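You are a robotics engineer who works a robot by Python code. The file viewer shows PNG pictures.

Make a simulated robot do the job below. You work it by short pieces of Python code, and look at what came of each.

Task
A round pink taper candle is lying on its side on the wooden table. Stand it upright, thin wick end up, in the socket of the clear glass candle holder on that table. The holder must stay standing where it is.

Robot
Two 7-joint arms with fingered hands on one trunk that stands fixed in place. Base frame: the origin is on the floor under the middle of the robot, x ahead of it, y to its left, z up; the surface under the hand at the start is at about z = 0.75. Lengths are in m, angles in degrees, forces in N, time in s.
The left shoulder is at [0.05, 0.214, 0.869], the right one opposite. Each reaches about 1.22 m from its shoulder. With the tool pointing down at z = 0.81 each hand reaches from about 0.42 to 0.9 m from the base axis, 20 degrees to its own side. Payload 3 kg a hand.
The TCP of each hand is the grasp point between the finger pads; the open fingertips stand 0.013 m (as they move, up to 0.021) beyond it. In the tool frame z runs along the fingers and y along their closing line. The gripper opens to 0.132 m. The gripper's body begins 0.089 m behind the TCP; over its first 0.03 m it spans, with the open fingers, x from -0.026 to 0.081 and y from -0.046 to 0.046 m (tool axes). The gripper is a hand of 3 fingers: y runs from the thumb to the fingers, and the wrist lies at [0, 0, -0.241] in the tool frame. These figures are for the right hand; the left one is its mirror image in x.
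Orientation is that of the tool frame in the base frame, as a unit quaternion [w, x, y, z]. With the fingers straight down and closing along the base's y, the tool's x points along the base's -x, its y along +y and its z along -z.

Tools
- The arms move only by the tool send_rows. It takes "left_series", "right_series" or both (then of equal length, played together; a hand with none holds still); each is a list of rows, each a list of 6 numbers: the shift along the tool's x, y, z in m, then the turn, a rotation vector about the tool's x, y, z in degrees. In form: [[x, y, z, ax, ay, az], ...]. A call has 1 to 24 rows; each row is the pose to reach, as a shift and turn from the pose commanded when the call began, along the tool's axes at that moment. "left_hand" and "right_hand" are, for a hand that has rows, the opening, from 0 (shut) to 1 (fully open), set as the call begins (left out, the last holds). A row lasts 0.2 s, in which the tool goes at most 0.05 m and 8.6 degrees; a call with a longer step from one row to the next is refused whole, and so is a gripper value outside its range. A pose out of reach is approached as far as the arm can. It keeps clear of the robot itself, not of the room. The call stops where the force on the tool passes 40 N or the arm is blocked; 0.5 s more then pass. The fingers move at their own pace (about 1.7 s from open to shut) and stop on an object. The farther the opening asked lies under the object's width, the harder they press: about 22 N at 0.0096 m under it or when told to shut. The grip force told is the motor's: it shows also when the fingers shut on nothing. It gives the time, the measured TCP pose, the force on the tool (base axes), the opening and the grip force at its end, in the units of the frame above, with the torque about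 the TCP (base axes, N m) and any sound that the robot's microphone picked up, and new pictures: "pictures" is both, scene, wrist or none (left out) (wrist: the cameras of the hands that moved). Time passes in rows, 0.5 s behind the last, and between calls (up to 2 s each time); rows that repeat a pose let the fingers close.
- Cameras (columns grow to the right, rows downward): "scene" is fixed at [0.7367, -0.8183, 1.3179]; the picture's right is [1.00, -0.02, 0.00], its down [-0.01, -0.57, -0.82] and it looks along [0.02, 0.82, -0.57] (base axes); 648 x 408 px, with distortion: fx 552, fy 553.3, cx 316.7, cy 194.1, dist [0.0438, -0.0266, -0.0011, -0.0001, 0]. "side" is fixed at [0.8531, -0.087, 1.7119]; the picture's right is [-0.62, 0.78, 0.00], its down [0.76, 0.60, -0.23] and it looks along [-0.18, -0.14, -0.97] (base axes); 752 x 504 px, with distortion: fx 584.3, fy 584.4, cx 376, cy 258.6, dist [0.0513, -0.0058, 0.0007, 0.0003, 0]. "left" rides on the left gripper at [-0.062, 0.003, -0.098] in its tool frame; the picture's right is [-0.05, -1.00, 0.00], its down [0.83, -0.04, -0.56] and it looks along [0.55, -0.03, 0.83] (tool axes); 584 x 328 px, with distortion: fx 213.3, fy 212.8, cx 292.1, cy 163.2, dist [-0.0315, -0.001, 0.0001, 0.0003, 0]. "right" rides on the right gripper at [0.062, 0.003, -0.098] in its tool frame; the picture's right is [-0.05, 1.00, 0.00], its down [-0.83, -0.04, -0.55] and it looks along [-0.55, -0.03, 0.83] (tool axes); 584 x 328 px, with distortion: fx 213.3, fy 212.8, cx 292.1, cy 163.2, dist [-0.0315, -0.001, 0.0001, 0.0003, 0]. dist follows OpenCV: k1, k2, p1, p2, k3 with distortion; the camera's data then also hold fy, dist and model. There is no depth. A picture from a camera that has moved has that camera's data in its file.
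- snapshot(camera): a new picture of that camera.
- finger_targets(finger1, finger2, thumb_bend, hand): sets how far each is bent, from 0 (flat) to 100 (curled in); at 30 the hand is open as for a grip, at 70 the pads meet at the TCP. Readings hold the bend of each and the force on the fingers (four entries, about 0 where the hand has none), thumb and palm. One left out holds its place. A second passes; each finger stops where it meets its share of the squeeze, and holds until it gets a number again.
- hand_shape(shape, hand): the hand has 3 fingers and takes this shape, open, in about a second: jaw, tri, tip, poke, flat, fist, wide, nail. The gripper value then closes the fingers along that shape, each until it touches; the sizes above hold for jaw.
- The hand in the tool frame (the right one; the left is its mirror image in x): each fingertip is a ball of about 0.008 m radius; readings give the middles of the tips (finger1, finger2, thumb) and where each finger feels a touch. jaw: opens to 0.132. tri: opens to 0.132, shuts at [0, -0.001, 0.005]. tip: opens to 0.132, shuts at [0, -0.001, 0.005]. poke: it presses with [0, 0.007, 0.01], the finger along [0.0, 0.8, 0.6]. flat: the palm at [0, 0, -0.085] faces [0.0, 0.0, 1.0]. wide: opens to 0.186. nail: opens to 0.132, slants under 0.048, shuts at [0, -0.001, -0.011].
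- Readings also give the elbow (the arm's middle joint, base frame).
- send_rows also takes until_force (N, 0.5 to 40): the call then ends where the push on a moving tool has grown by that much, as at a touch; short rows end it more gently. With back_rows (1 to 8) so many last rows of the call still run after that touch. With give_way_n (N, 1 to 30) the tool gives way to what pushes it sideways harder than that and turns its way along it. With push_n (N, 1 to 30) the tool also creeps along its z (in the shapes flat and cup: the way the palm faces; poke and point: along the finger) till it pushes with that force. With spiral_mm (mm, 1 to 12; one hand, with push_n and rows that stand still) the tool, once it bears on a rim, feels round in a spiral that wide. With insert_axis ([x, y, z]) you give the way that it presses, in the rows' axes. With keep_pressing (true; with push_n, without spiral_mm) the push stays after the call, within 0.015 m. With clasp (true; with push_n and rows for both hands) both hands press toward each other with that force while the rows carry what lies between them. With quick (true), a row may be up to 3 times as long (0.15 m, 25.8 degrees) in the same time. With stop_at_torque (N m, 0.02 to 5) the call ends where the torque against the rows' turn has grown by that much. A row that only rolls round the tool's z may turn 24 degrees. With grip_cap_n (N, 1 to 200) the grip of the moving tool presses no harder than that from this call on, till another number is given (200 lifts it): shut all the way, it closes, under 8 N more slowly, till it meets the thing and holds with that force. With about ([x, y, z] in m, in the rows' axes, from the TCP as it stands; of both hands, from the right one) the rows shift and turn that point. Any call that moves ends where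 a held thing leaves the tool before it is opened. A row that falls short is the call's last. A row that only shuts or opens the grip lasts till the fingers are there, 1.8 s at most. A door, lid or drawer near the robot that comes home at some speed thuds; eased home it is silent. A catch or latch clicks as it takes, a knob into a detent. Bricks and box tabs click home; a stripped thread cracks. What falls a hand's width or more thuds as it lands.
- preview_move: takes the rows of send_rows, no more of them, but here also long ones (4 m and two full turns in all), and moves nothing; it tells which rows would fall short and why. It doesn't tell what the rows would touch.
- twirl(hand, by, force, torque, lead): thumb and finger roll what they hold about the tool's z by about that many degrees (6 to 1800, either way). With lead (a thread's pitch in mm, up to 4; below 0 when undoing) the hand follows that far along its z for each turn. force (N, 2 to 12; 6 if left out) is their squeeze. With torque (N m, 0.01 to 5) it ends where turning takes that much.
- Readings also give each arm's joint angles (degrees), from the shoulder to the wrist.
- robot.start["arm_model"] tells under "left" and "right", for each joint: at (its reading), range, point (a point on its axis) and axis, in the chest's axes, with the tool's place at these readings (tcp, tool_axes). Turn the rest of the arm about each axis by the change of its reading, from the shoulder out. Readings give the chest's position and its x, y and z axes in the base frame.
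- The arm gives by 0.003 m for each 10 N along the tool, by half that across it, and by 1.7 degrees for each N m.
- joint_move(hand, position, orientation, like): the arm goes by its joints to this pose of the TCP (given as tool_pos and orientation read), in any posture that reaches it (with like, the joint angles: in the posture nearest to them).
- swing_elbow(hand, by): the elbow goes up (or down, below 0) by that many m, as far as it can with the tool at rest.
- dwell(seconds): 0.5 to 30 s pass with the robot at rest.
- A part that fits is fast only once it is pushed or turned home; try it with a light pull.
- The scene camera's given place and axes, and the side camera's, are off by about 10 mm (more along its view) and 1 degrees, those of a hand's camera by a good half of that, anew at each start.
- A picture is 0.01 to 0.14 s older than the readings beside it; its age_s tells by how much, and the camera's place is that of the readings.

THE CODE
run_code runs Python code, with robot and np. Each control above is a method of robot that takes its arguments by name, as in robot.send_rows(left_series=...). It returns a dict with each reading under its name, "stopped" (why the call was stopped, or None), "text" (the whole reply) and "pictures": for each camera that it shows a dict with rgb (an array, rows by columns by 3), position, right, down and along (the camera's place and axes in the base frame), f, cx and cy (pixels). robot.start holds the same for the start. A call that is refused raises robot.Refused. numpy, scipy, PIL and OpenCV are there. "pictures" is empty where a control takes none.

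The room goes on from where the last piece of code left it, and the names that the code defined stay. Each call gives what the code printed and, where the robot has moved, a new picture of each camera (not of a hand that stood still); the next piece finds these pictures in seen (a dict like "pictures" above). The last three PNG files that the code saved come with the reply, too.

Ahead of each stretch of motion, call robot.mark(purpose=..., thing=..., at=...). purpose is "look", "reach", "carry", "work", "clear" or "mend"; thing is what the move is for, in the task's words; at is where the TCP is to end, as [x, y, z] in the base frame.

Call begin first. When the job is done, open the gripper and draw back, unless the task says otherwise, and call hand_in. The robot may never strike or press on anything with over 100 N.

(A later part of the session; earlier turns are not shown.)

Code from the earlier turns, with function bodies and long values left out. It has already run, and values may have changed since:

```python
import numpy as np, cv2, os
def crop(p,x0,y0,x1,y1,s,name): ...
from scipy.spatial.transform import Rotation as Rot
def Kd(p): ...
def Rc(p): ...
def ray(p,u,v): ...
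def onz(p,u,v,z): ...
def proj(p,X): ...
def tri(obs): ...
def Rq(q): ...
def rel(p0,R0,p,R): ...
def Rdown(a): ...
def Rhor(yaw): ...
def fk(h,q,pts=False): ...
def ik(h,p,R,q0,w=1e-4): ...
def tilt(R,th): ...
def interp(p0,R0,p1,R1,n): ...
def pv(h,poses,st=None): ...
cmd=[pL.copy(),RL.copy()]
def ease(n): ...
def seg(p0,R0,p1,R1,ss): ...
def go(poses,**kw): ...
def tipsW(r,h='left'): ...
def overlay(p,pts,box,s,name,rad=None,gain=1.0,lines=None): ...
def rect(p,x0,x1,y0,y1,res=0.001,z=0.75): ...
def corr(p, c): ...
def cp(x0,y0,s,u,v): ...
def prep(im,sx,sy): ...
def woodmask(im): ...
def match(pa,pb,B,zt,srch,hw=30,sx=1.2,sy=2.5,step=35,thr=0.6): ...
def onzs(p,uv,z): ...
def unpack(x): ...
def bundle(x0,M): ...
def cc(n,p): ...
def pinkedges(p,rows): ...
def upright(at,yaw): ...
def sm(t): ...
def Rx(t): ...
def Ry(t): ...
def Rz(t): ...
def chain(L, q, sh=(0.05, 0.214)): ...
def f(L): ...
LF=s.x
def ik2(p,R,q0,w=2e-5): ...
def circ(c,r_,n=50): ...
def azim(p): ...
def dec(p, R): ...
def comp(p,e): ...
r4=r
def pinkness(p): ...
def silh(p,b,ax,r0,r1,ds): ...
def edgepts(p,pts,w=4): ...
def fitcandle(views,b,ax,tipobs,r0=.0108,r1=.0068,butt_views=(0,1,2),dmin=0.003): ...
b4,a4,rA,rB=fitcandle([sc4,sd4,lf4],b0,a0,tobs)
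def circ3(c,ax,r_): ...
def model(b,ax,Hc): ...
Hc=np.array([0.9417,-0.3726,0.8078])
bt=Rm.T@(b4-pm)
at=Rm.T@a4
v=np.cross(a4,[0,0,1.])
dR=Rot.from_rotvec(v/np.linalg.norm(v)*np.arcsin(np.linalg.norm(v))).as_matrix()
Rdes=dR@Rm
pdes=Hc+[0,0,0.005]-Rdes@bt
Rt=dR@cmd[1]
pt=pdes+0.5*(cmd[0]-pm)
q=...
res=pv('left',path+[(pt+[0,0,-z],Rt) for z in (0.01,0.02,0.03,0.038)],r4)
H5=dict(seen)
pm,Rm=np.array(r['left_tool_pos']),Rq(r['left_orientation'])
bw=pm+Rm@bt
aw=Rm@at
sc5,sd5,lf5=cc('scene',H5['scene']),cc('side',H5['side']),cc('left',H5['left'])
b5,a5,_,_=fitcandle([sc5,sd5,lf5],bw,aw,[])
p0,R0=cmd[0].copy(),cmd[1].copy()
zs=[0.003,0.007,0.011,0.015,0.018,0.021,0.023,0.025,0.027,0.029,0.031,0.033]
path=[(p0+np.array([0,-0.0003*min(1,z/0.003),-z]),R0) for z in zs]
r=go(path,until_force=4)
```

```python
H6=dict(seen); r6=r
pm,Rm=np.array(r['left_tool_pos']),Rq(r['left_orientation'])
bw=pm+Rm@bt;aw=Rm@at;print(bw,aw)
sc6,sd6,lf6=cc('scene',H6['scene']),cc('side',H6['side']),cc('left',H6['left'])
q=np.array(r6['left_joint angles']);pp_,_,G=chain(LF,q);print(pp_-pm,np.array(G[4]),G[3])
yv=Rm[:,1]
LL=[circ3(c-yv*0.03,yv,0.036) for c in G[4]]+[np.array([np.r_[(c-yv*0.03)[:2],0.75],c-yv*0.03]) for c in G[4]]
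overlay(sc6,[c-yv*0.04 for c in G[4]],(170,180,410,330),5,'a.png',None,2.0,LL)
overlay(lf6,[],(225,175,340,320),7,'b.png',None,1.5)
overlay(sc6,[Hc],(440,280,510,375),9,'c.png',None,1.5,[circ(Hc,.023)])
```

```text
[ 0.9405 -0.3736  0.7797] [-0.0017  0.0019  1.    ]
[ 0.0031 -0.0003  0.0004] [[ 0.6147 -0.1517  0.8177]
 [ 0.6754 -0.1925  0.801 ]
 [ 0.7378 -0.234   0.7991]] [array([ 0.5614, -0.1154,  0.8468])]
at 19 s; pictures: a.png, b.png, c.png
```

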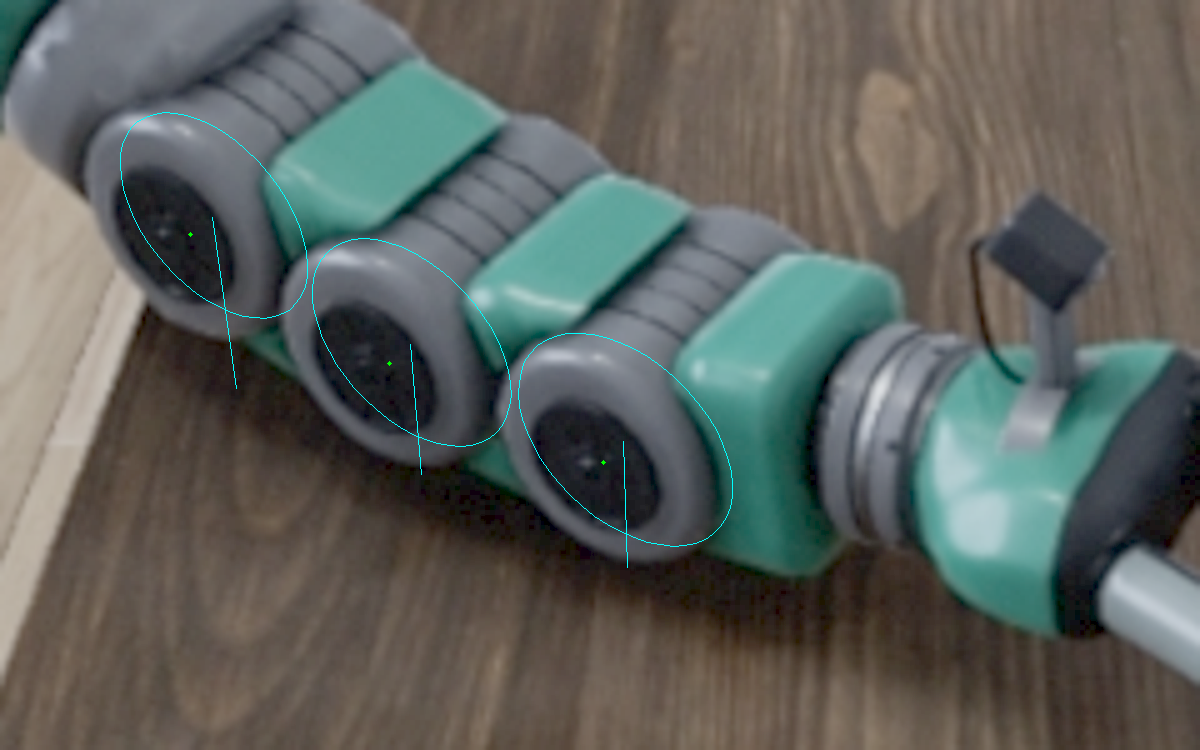

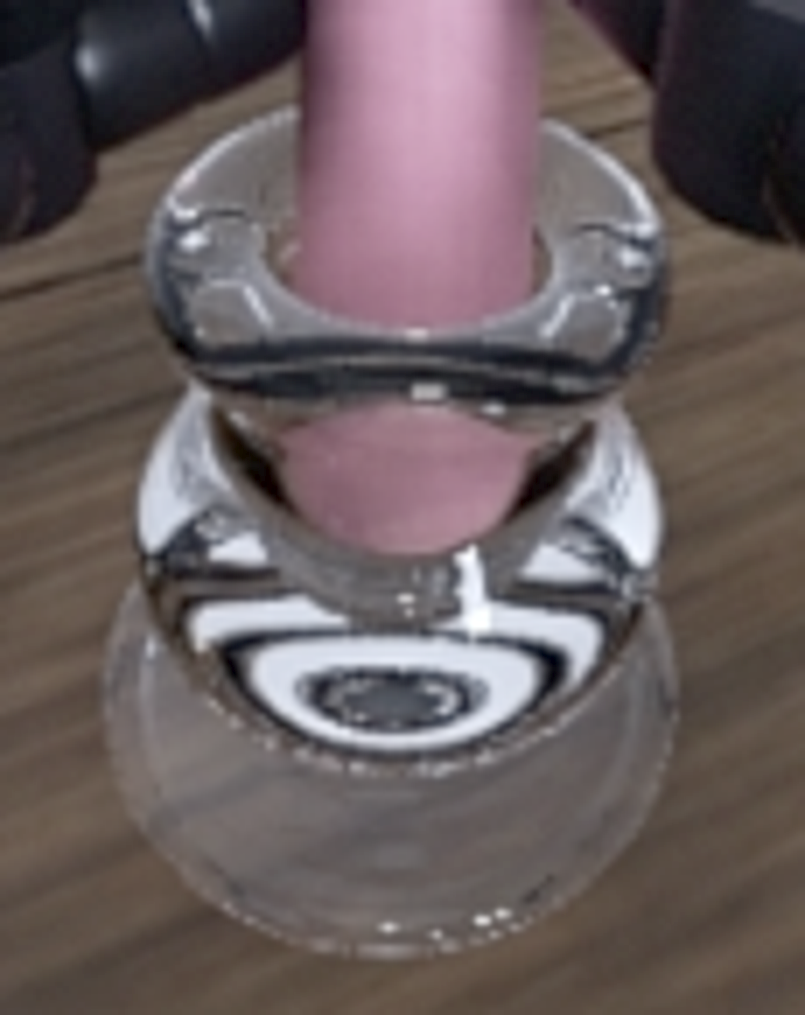

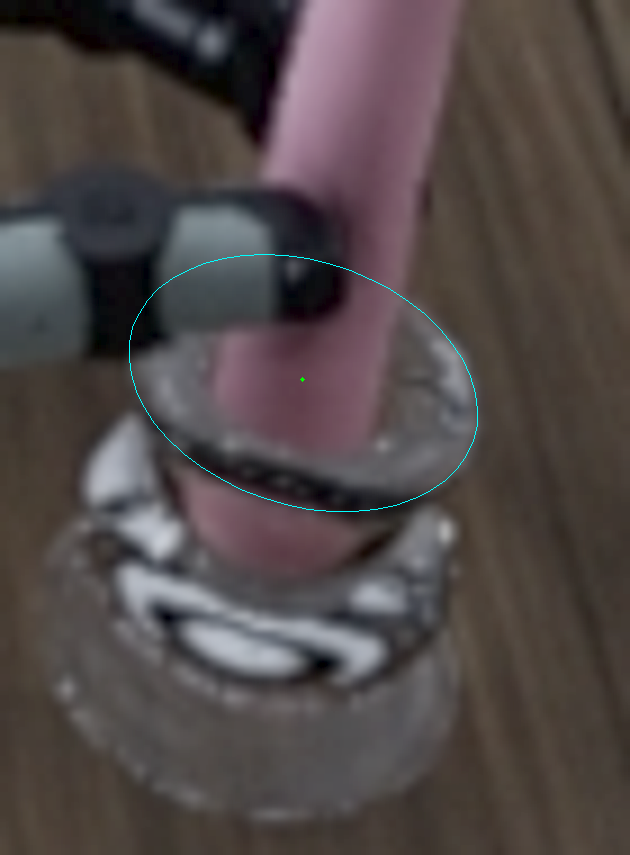

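```python
p0,R0=cmd[0].copy(),cmd[1].copy()
bc=p0+R0@bt;path=[]
for s_ in np.linspace(0,1,7)[1:]:
    R=Rot.from_rotvec(yv*np.radians(1.5)*s_).as_matrix()@R0
    path.append((bc+[0,0,-0.009*s_]+yv*0.0008*min(1,3*s_)-R@bt,R))
print([(p-R[:,2]*0.241)[2].round(4) for p,R in path])
res=pv('left',path,r6);print(res)
if res.startswith('every'):
    robot.mark(purpose='carry',thing='pink taper candle',at=[float(x_) for x_ in path[-1][0]])
    r=go(path,until_force=3)
```

```text
[np.float64(0.7991), np.float64(0.7986), np.float64(0.7982), np.float64(0.7978), np.float64(0.7974), np.float64(0.7969)]
every row is in reach
clock: 20.7
left_tool_pos: [0.9377, -0.3653, 0.834]
left_orientation: [0.728, 0.19, 0.623, -0.215]
left_contact_force: [-0.6, -0.1, 1.9]
left_moment: [-0.02, 0.01, 0.0]
left_opening: 0.015
left_finger_force: 16.0
left_shape: jaw
left_bend: [67.0, 66.0, 65.0]
left_finger forces: [5.7, 7.5, 0.1, 0.0, 14.0, 0.1]
left_fingertips: [[-0.0117, 0.0132, 0.005], [0.0121, 0.0141, 0.0047], [0.0, -0.0157, 0.003]]
left_touch: [[-0.0107, 0.008, 0.007], [0.0124, 0.0088, 0.0051], [-0.0002, -0.0093, 0.005]]
left_joint angles: [-30.2, 37.1, -1.8, 0.2, 0.0, -10.3, 88.2]
left_elbow: [0.5067, -0.078, 0.8684]
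left joints allow a turn about the tool's z of: [260.0, -80.0]
at 21 s; pictures: scene, left, side
```

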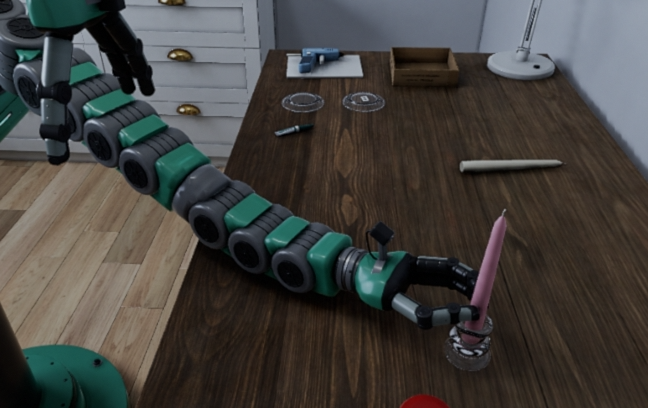

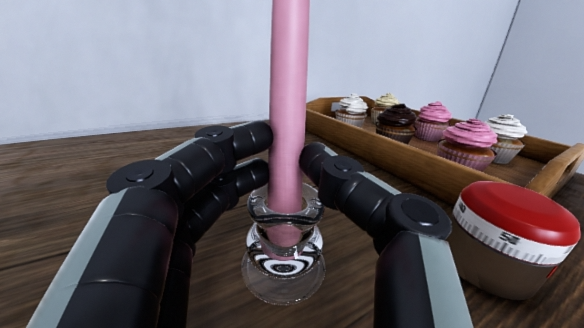

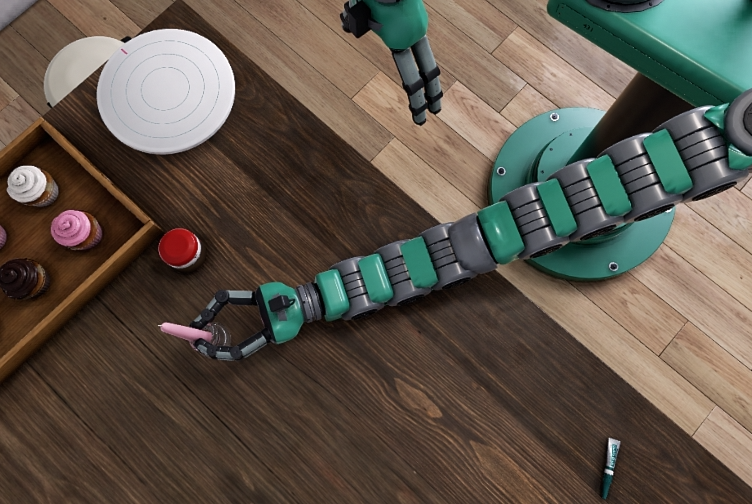

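```python
H7=dict(seen); r7=r
print(cmd[0])
rd=robot.dwell(seconds=0.6)
print('\n'.join(l for l in rd['text'].split('\n') if l.startswith('left')))
lf7=cc('left',H7['left']);sc7=cc('scene',H7['scene'])
overlay(lf7,[],(225,165,340,315),7,'b.png',None,1.5)
overlay(sc7,[Hc],(440,280,510,375),9,'c.png',None,1.5,[circ(Hc,.023)])
```

```text
[ 0.9383 -0.3657  0.8325]
left_tool_pos: [0.9377, -0.3653, 0.8339]
left_orientation: [0.728, 0.189, 0.623, -0.215]
left_contact_force: [-0.3, 0.1, 2.9]
left_mean force: [-0.35, 0.01, 2.49]
left_moment: [0.01, -0.02, 0.01]
left_opening: 0.015
left_finger_force: 16.1
left_shape: jaw
left_bend: [67.0, 66.0, 65.0]
left_finger forces: [5.9, 7.5, 0.0, 0.0, 14.1, 0.1]
left_fingertips: [[-0.0117, 0.0132, 0.005], [0.0121, 0.0141, 0.0047], [0.0, -0.0157, 0.003]]
left_touch: [[-0.0112, 0.0076, 0.0066], [0.0121, 0.0093, 0.0051], [-0.0003, -0.0102, 0.005]]
left_joint angles: [-30.2, 37.1, -1.8, 0.3, 0.0, -10.3, 88.2]
left_elbow: [0.5067, -0.078, 0.8684]
at 21 s; pictures: scene, side, b.png, c.png
```

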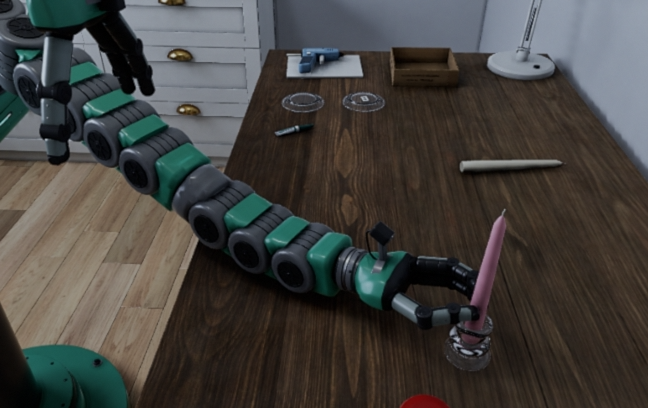

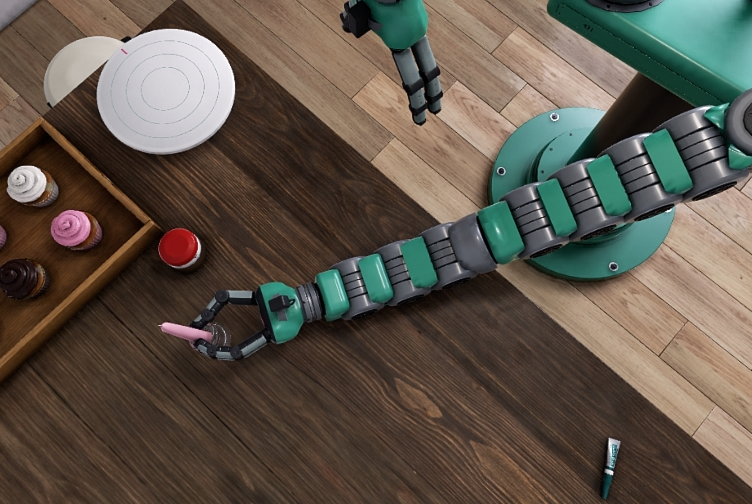

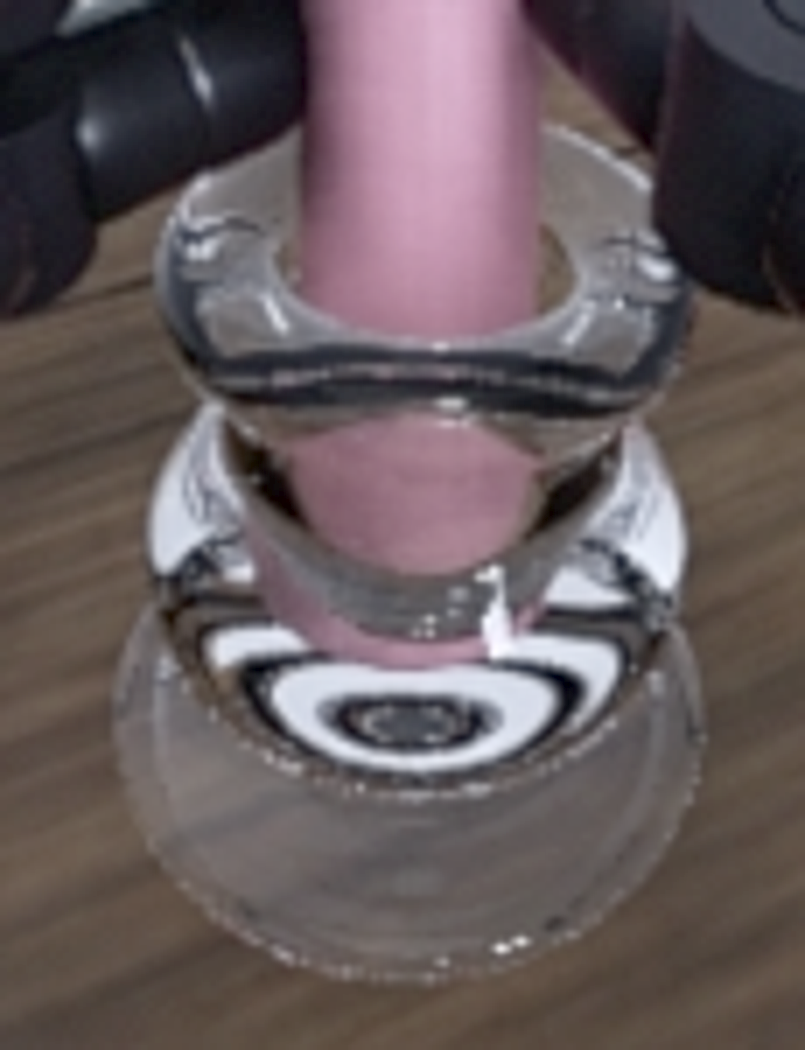

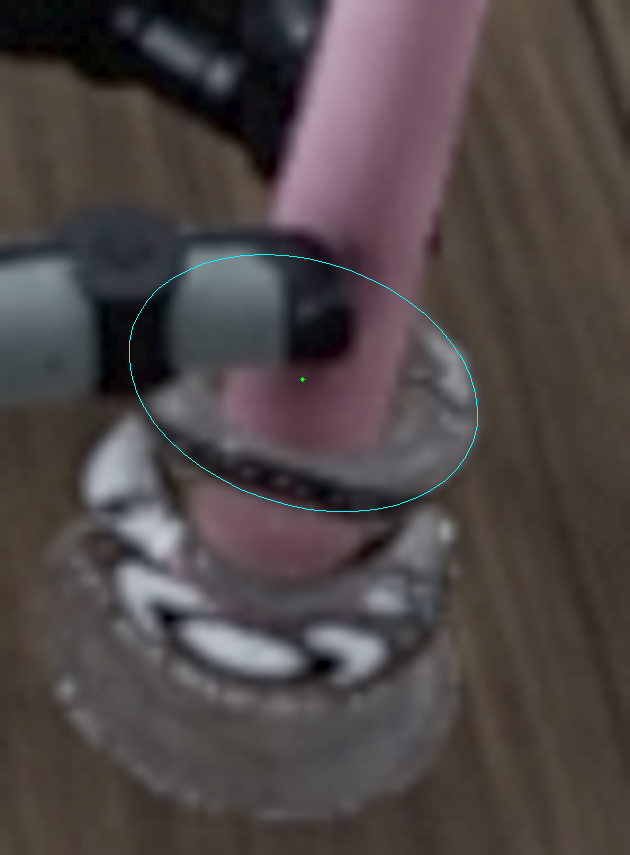

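```python
p0,R0=cmd[0].copy(),cmd[1].copy()
back=-R0[:,2].copy();back[2]=0;back/=np.linalg.norm(back)
path=[(p0+[0,0,0.0005],R0),(p0+[0,0,0.001],R0),(p0+[0,0,0.0015],R0)]
for s_ in ease(11):
    path.append((p0+[0,0,0.0015]+back*0.12*s_+[0,0,0.08*s_],Rot.from_rotvec(yv*np.radians(10)*s_).as_matrix()@R0))
q=np.array(r7['left_joint angles'])
for p,R in path[2::2]:
    q,e=ik2(p,R,q);print(q.round(1),round(e,4),np.array(chain(LF,q)[2][4])[:,2])
res=pv('left',path,r7);print(res)
if res.startswith('every'):
    robot.mark(purpose='clear',thing='pink taper candle',at=[float(x_) for x_ in path[-1][0]])
    r=go(path,left_hand=0.6)
```

```text
[-28.9  36.3  -2.7   1.6   0.8 -11.2  87.3] 0.0 [0.8195 0.8016 0.798 ]
[-25.8  33.9  -4.8   5.2   2.5 -13.4  85.7] 0.0 [0.8394 0.8151 0.8077]
[-22.3  30.   -7.6  10.5   5.7 -16.   85.5] 0.0 [0.8804 0.8472 0.8338]
[-20.7  26.3  -9.8  15.1   8.5 -17.5  88. ] 0.0 [0.9271 0.887  0.8679]
[-20.6  23.3 -11.1  18.4  10.  -18.2  91.4] 0.0 [0.9667 0.9224 0.8993]
[-20.9  21.7 -11.6  20.1  10.4 -18.3  93.6] 0.0 [0.9892 0.9431 0.9179]
every row is in reach
clock: 25.8
left_tool_pos: [0.8385, -0.2992, 0.9136]
left_orientation: [0.671, 0.208, 0.684, -0.199]
left_contact_force: [0.5, -0.2, -0.5]
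left_moment: [0.01, -0.01, 0.03]
left_opening: 0.078
left_finger_force: 0.1
left_shape: jaw
left_bend: [46.0, 46.0, 47.0]
left_finger forces: [0.0, 0.1, 0.1, 0.0, 0.0, 0.0]
left_fingertips: [[-0.0121, 0.0473, 0.005], [0.012, 0.0471, 0.0053], [0.0001, -0.0486, 0.0039]]
left_joint angles: [-29.2, 21.7, -3.7, 20.7, 3.0, -18.9, 91.1]
left_elbow: [0.4635, -0.0589, 1.1134]
left joints allow a turn about the tool's z of: [260.0, -80.0]
at 26 s; pictures: scene, left, side
```

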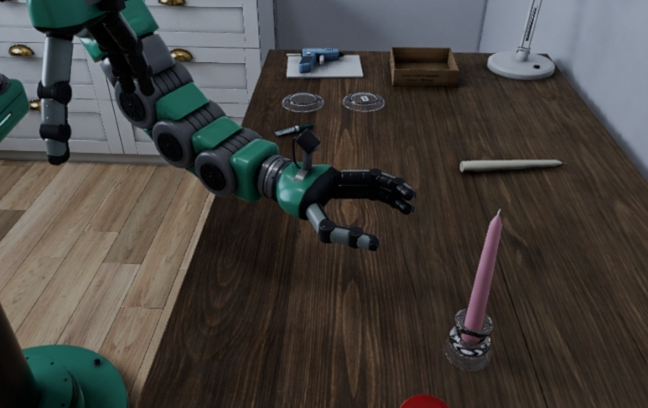

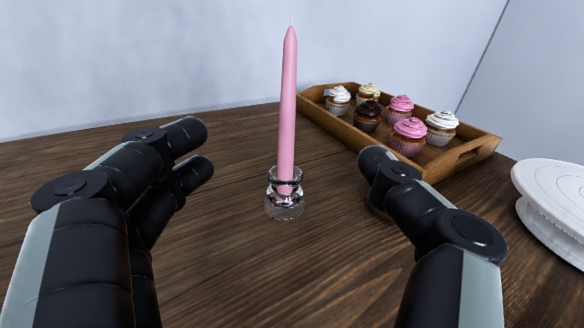

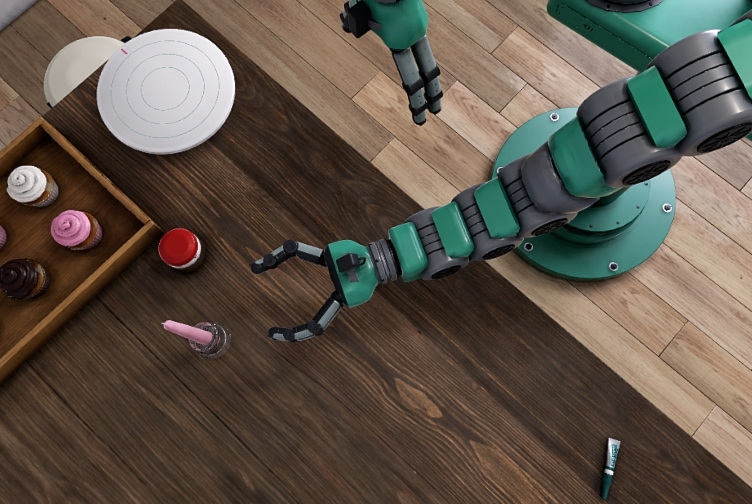

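```python
H8={k:robot.snapshot(camera=k)['pictures'][k] for k in ['scene','side','left']}
sc8,sd8,lf8=[cc(k,H8[k]) for k in ['scene','side','left']]
b0=np.r_[Hc[:2],0.771]
b8,a8,_,_=fitcandle([sc8,sd8,lf8],b0,np.array([0,0,1.]),[],butt_views=(),dmin=0.05)
print('lean',np.degrees(np.arccos(a8[2])),'axis at rim',b8+a8*(Hc[2]-b8[2])/a8[2]-Hc)
overlay(sc8,[Hc,b0+[0,0,.2]],(430,195,530,380),5,'a.png',None,1.5,[circ(Hc,.023),circ(np.r_[Hc[:2],.75],.028),np.linspace(b0,b0+[0,0,.2],10)])
overlay(sd8,[Hc,b0+[0,0,.2]],(150,300,250,375),9,'b.png',None,1.5,[circ(Hc,.023),np.linspace(b0,b0+[0,0,.2],10)])
```

```text
[66, 52, 66] [0, 0, 0] [ 0.9422 -0.3719  0.8062 -0.     -0.0022  0.0108  0.0055  0.2005] 0.18
[58, 57, 58] [0, 0, 0] [ 0.9423 -0.372   0.8245 -0.0002 -0.0027  0.0108  0.0041  0.2005] 0.47
[48, 49, 48] [0, 0, 0] [ 0.9422 -0.3721  0.8328  0.0004 -0.0021  0.0108  0.0036  0.2005] 0.38
[44, 45, 44] [0, 0, 0] [ 0.9422 -0.3722  0.8383  0.0004 -0.0014  0.0108  0.0032  0.2005] 0.4
lean 0.08223089641605331 axis at rim [0.0005 0.0005 0.    ]
at 26 s; pictures: a.png, b.png
```

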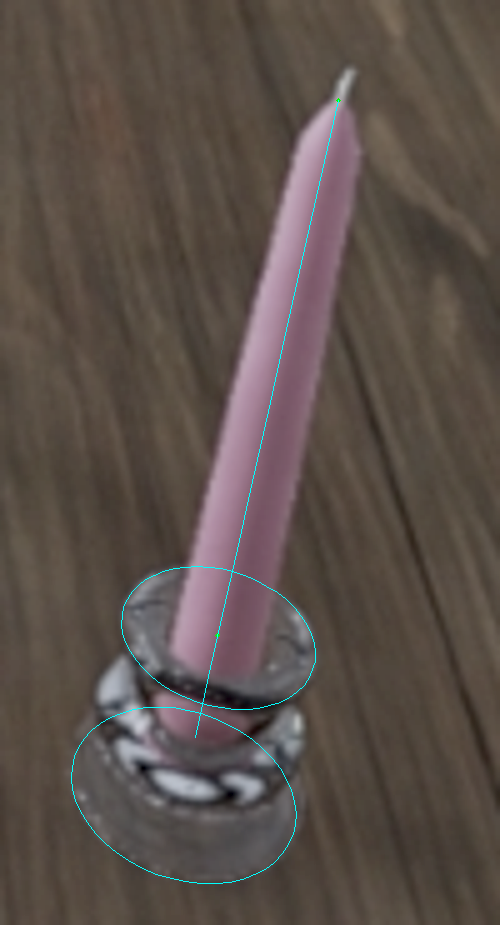

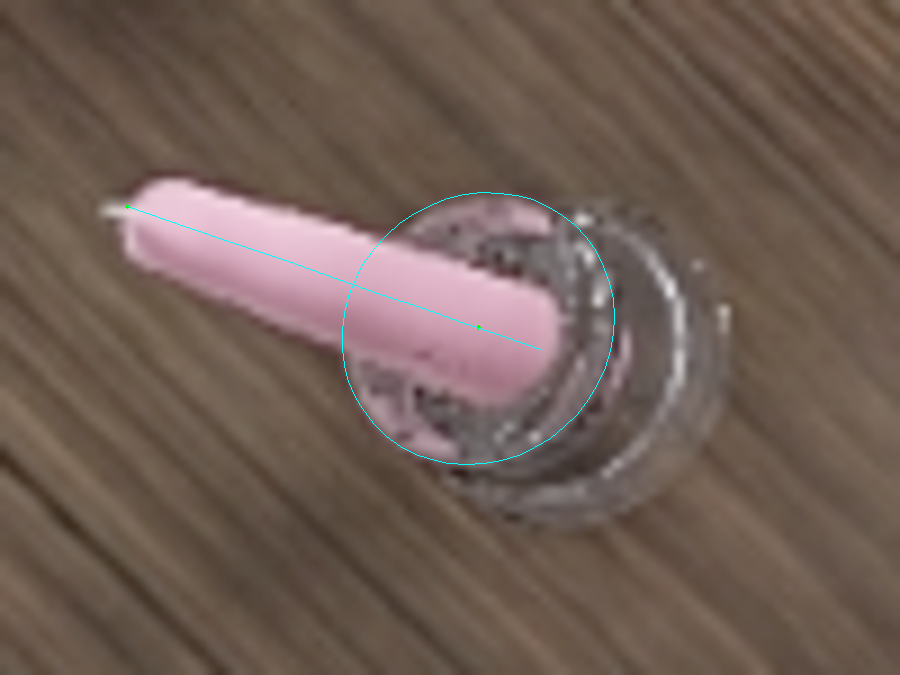

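Request:
hand_in()

```text
Handed in.
```

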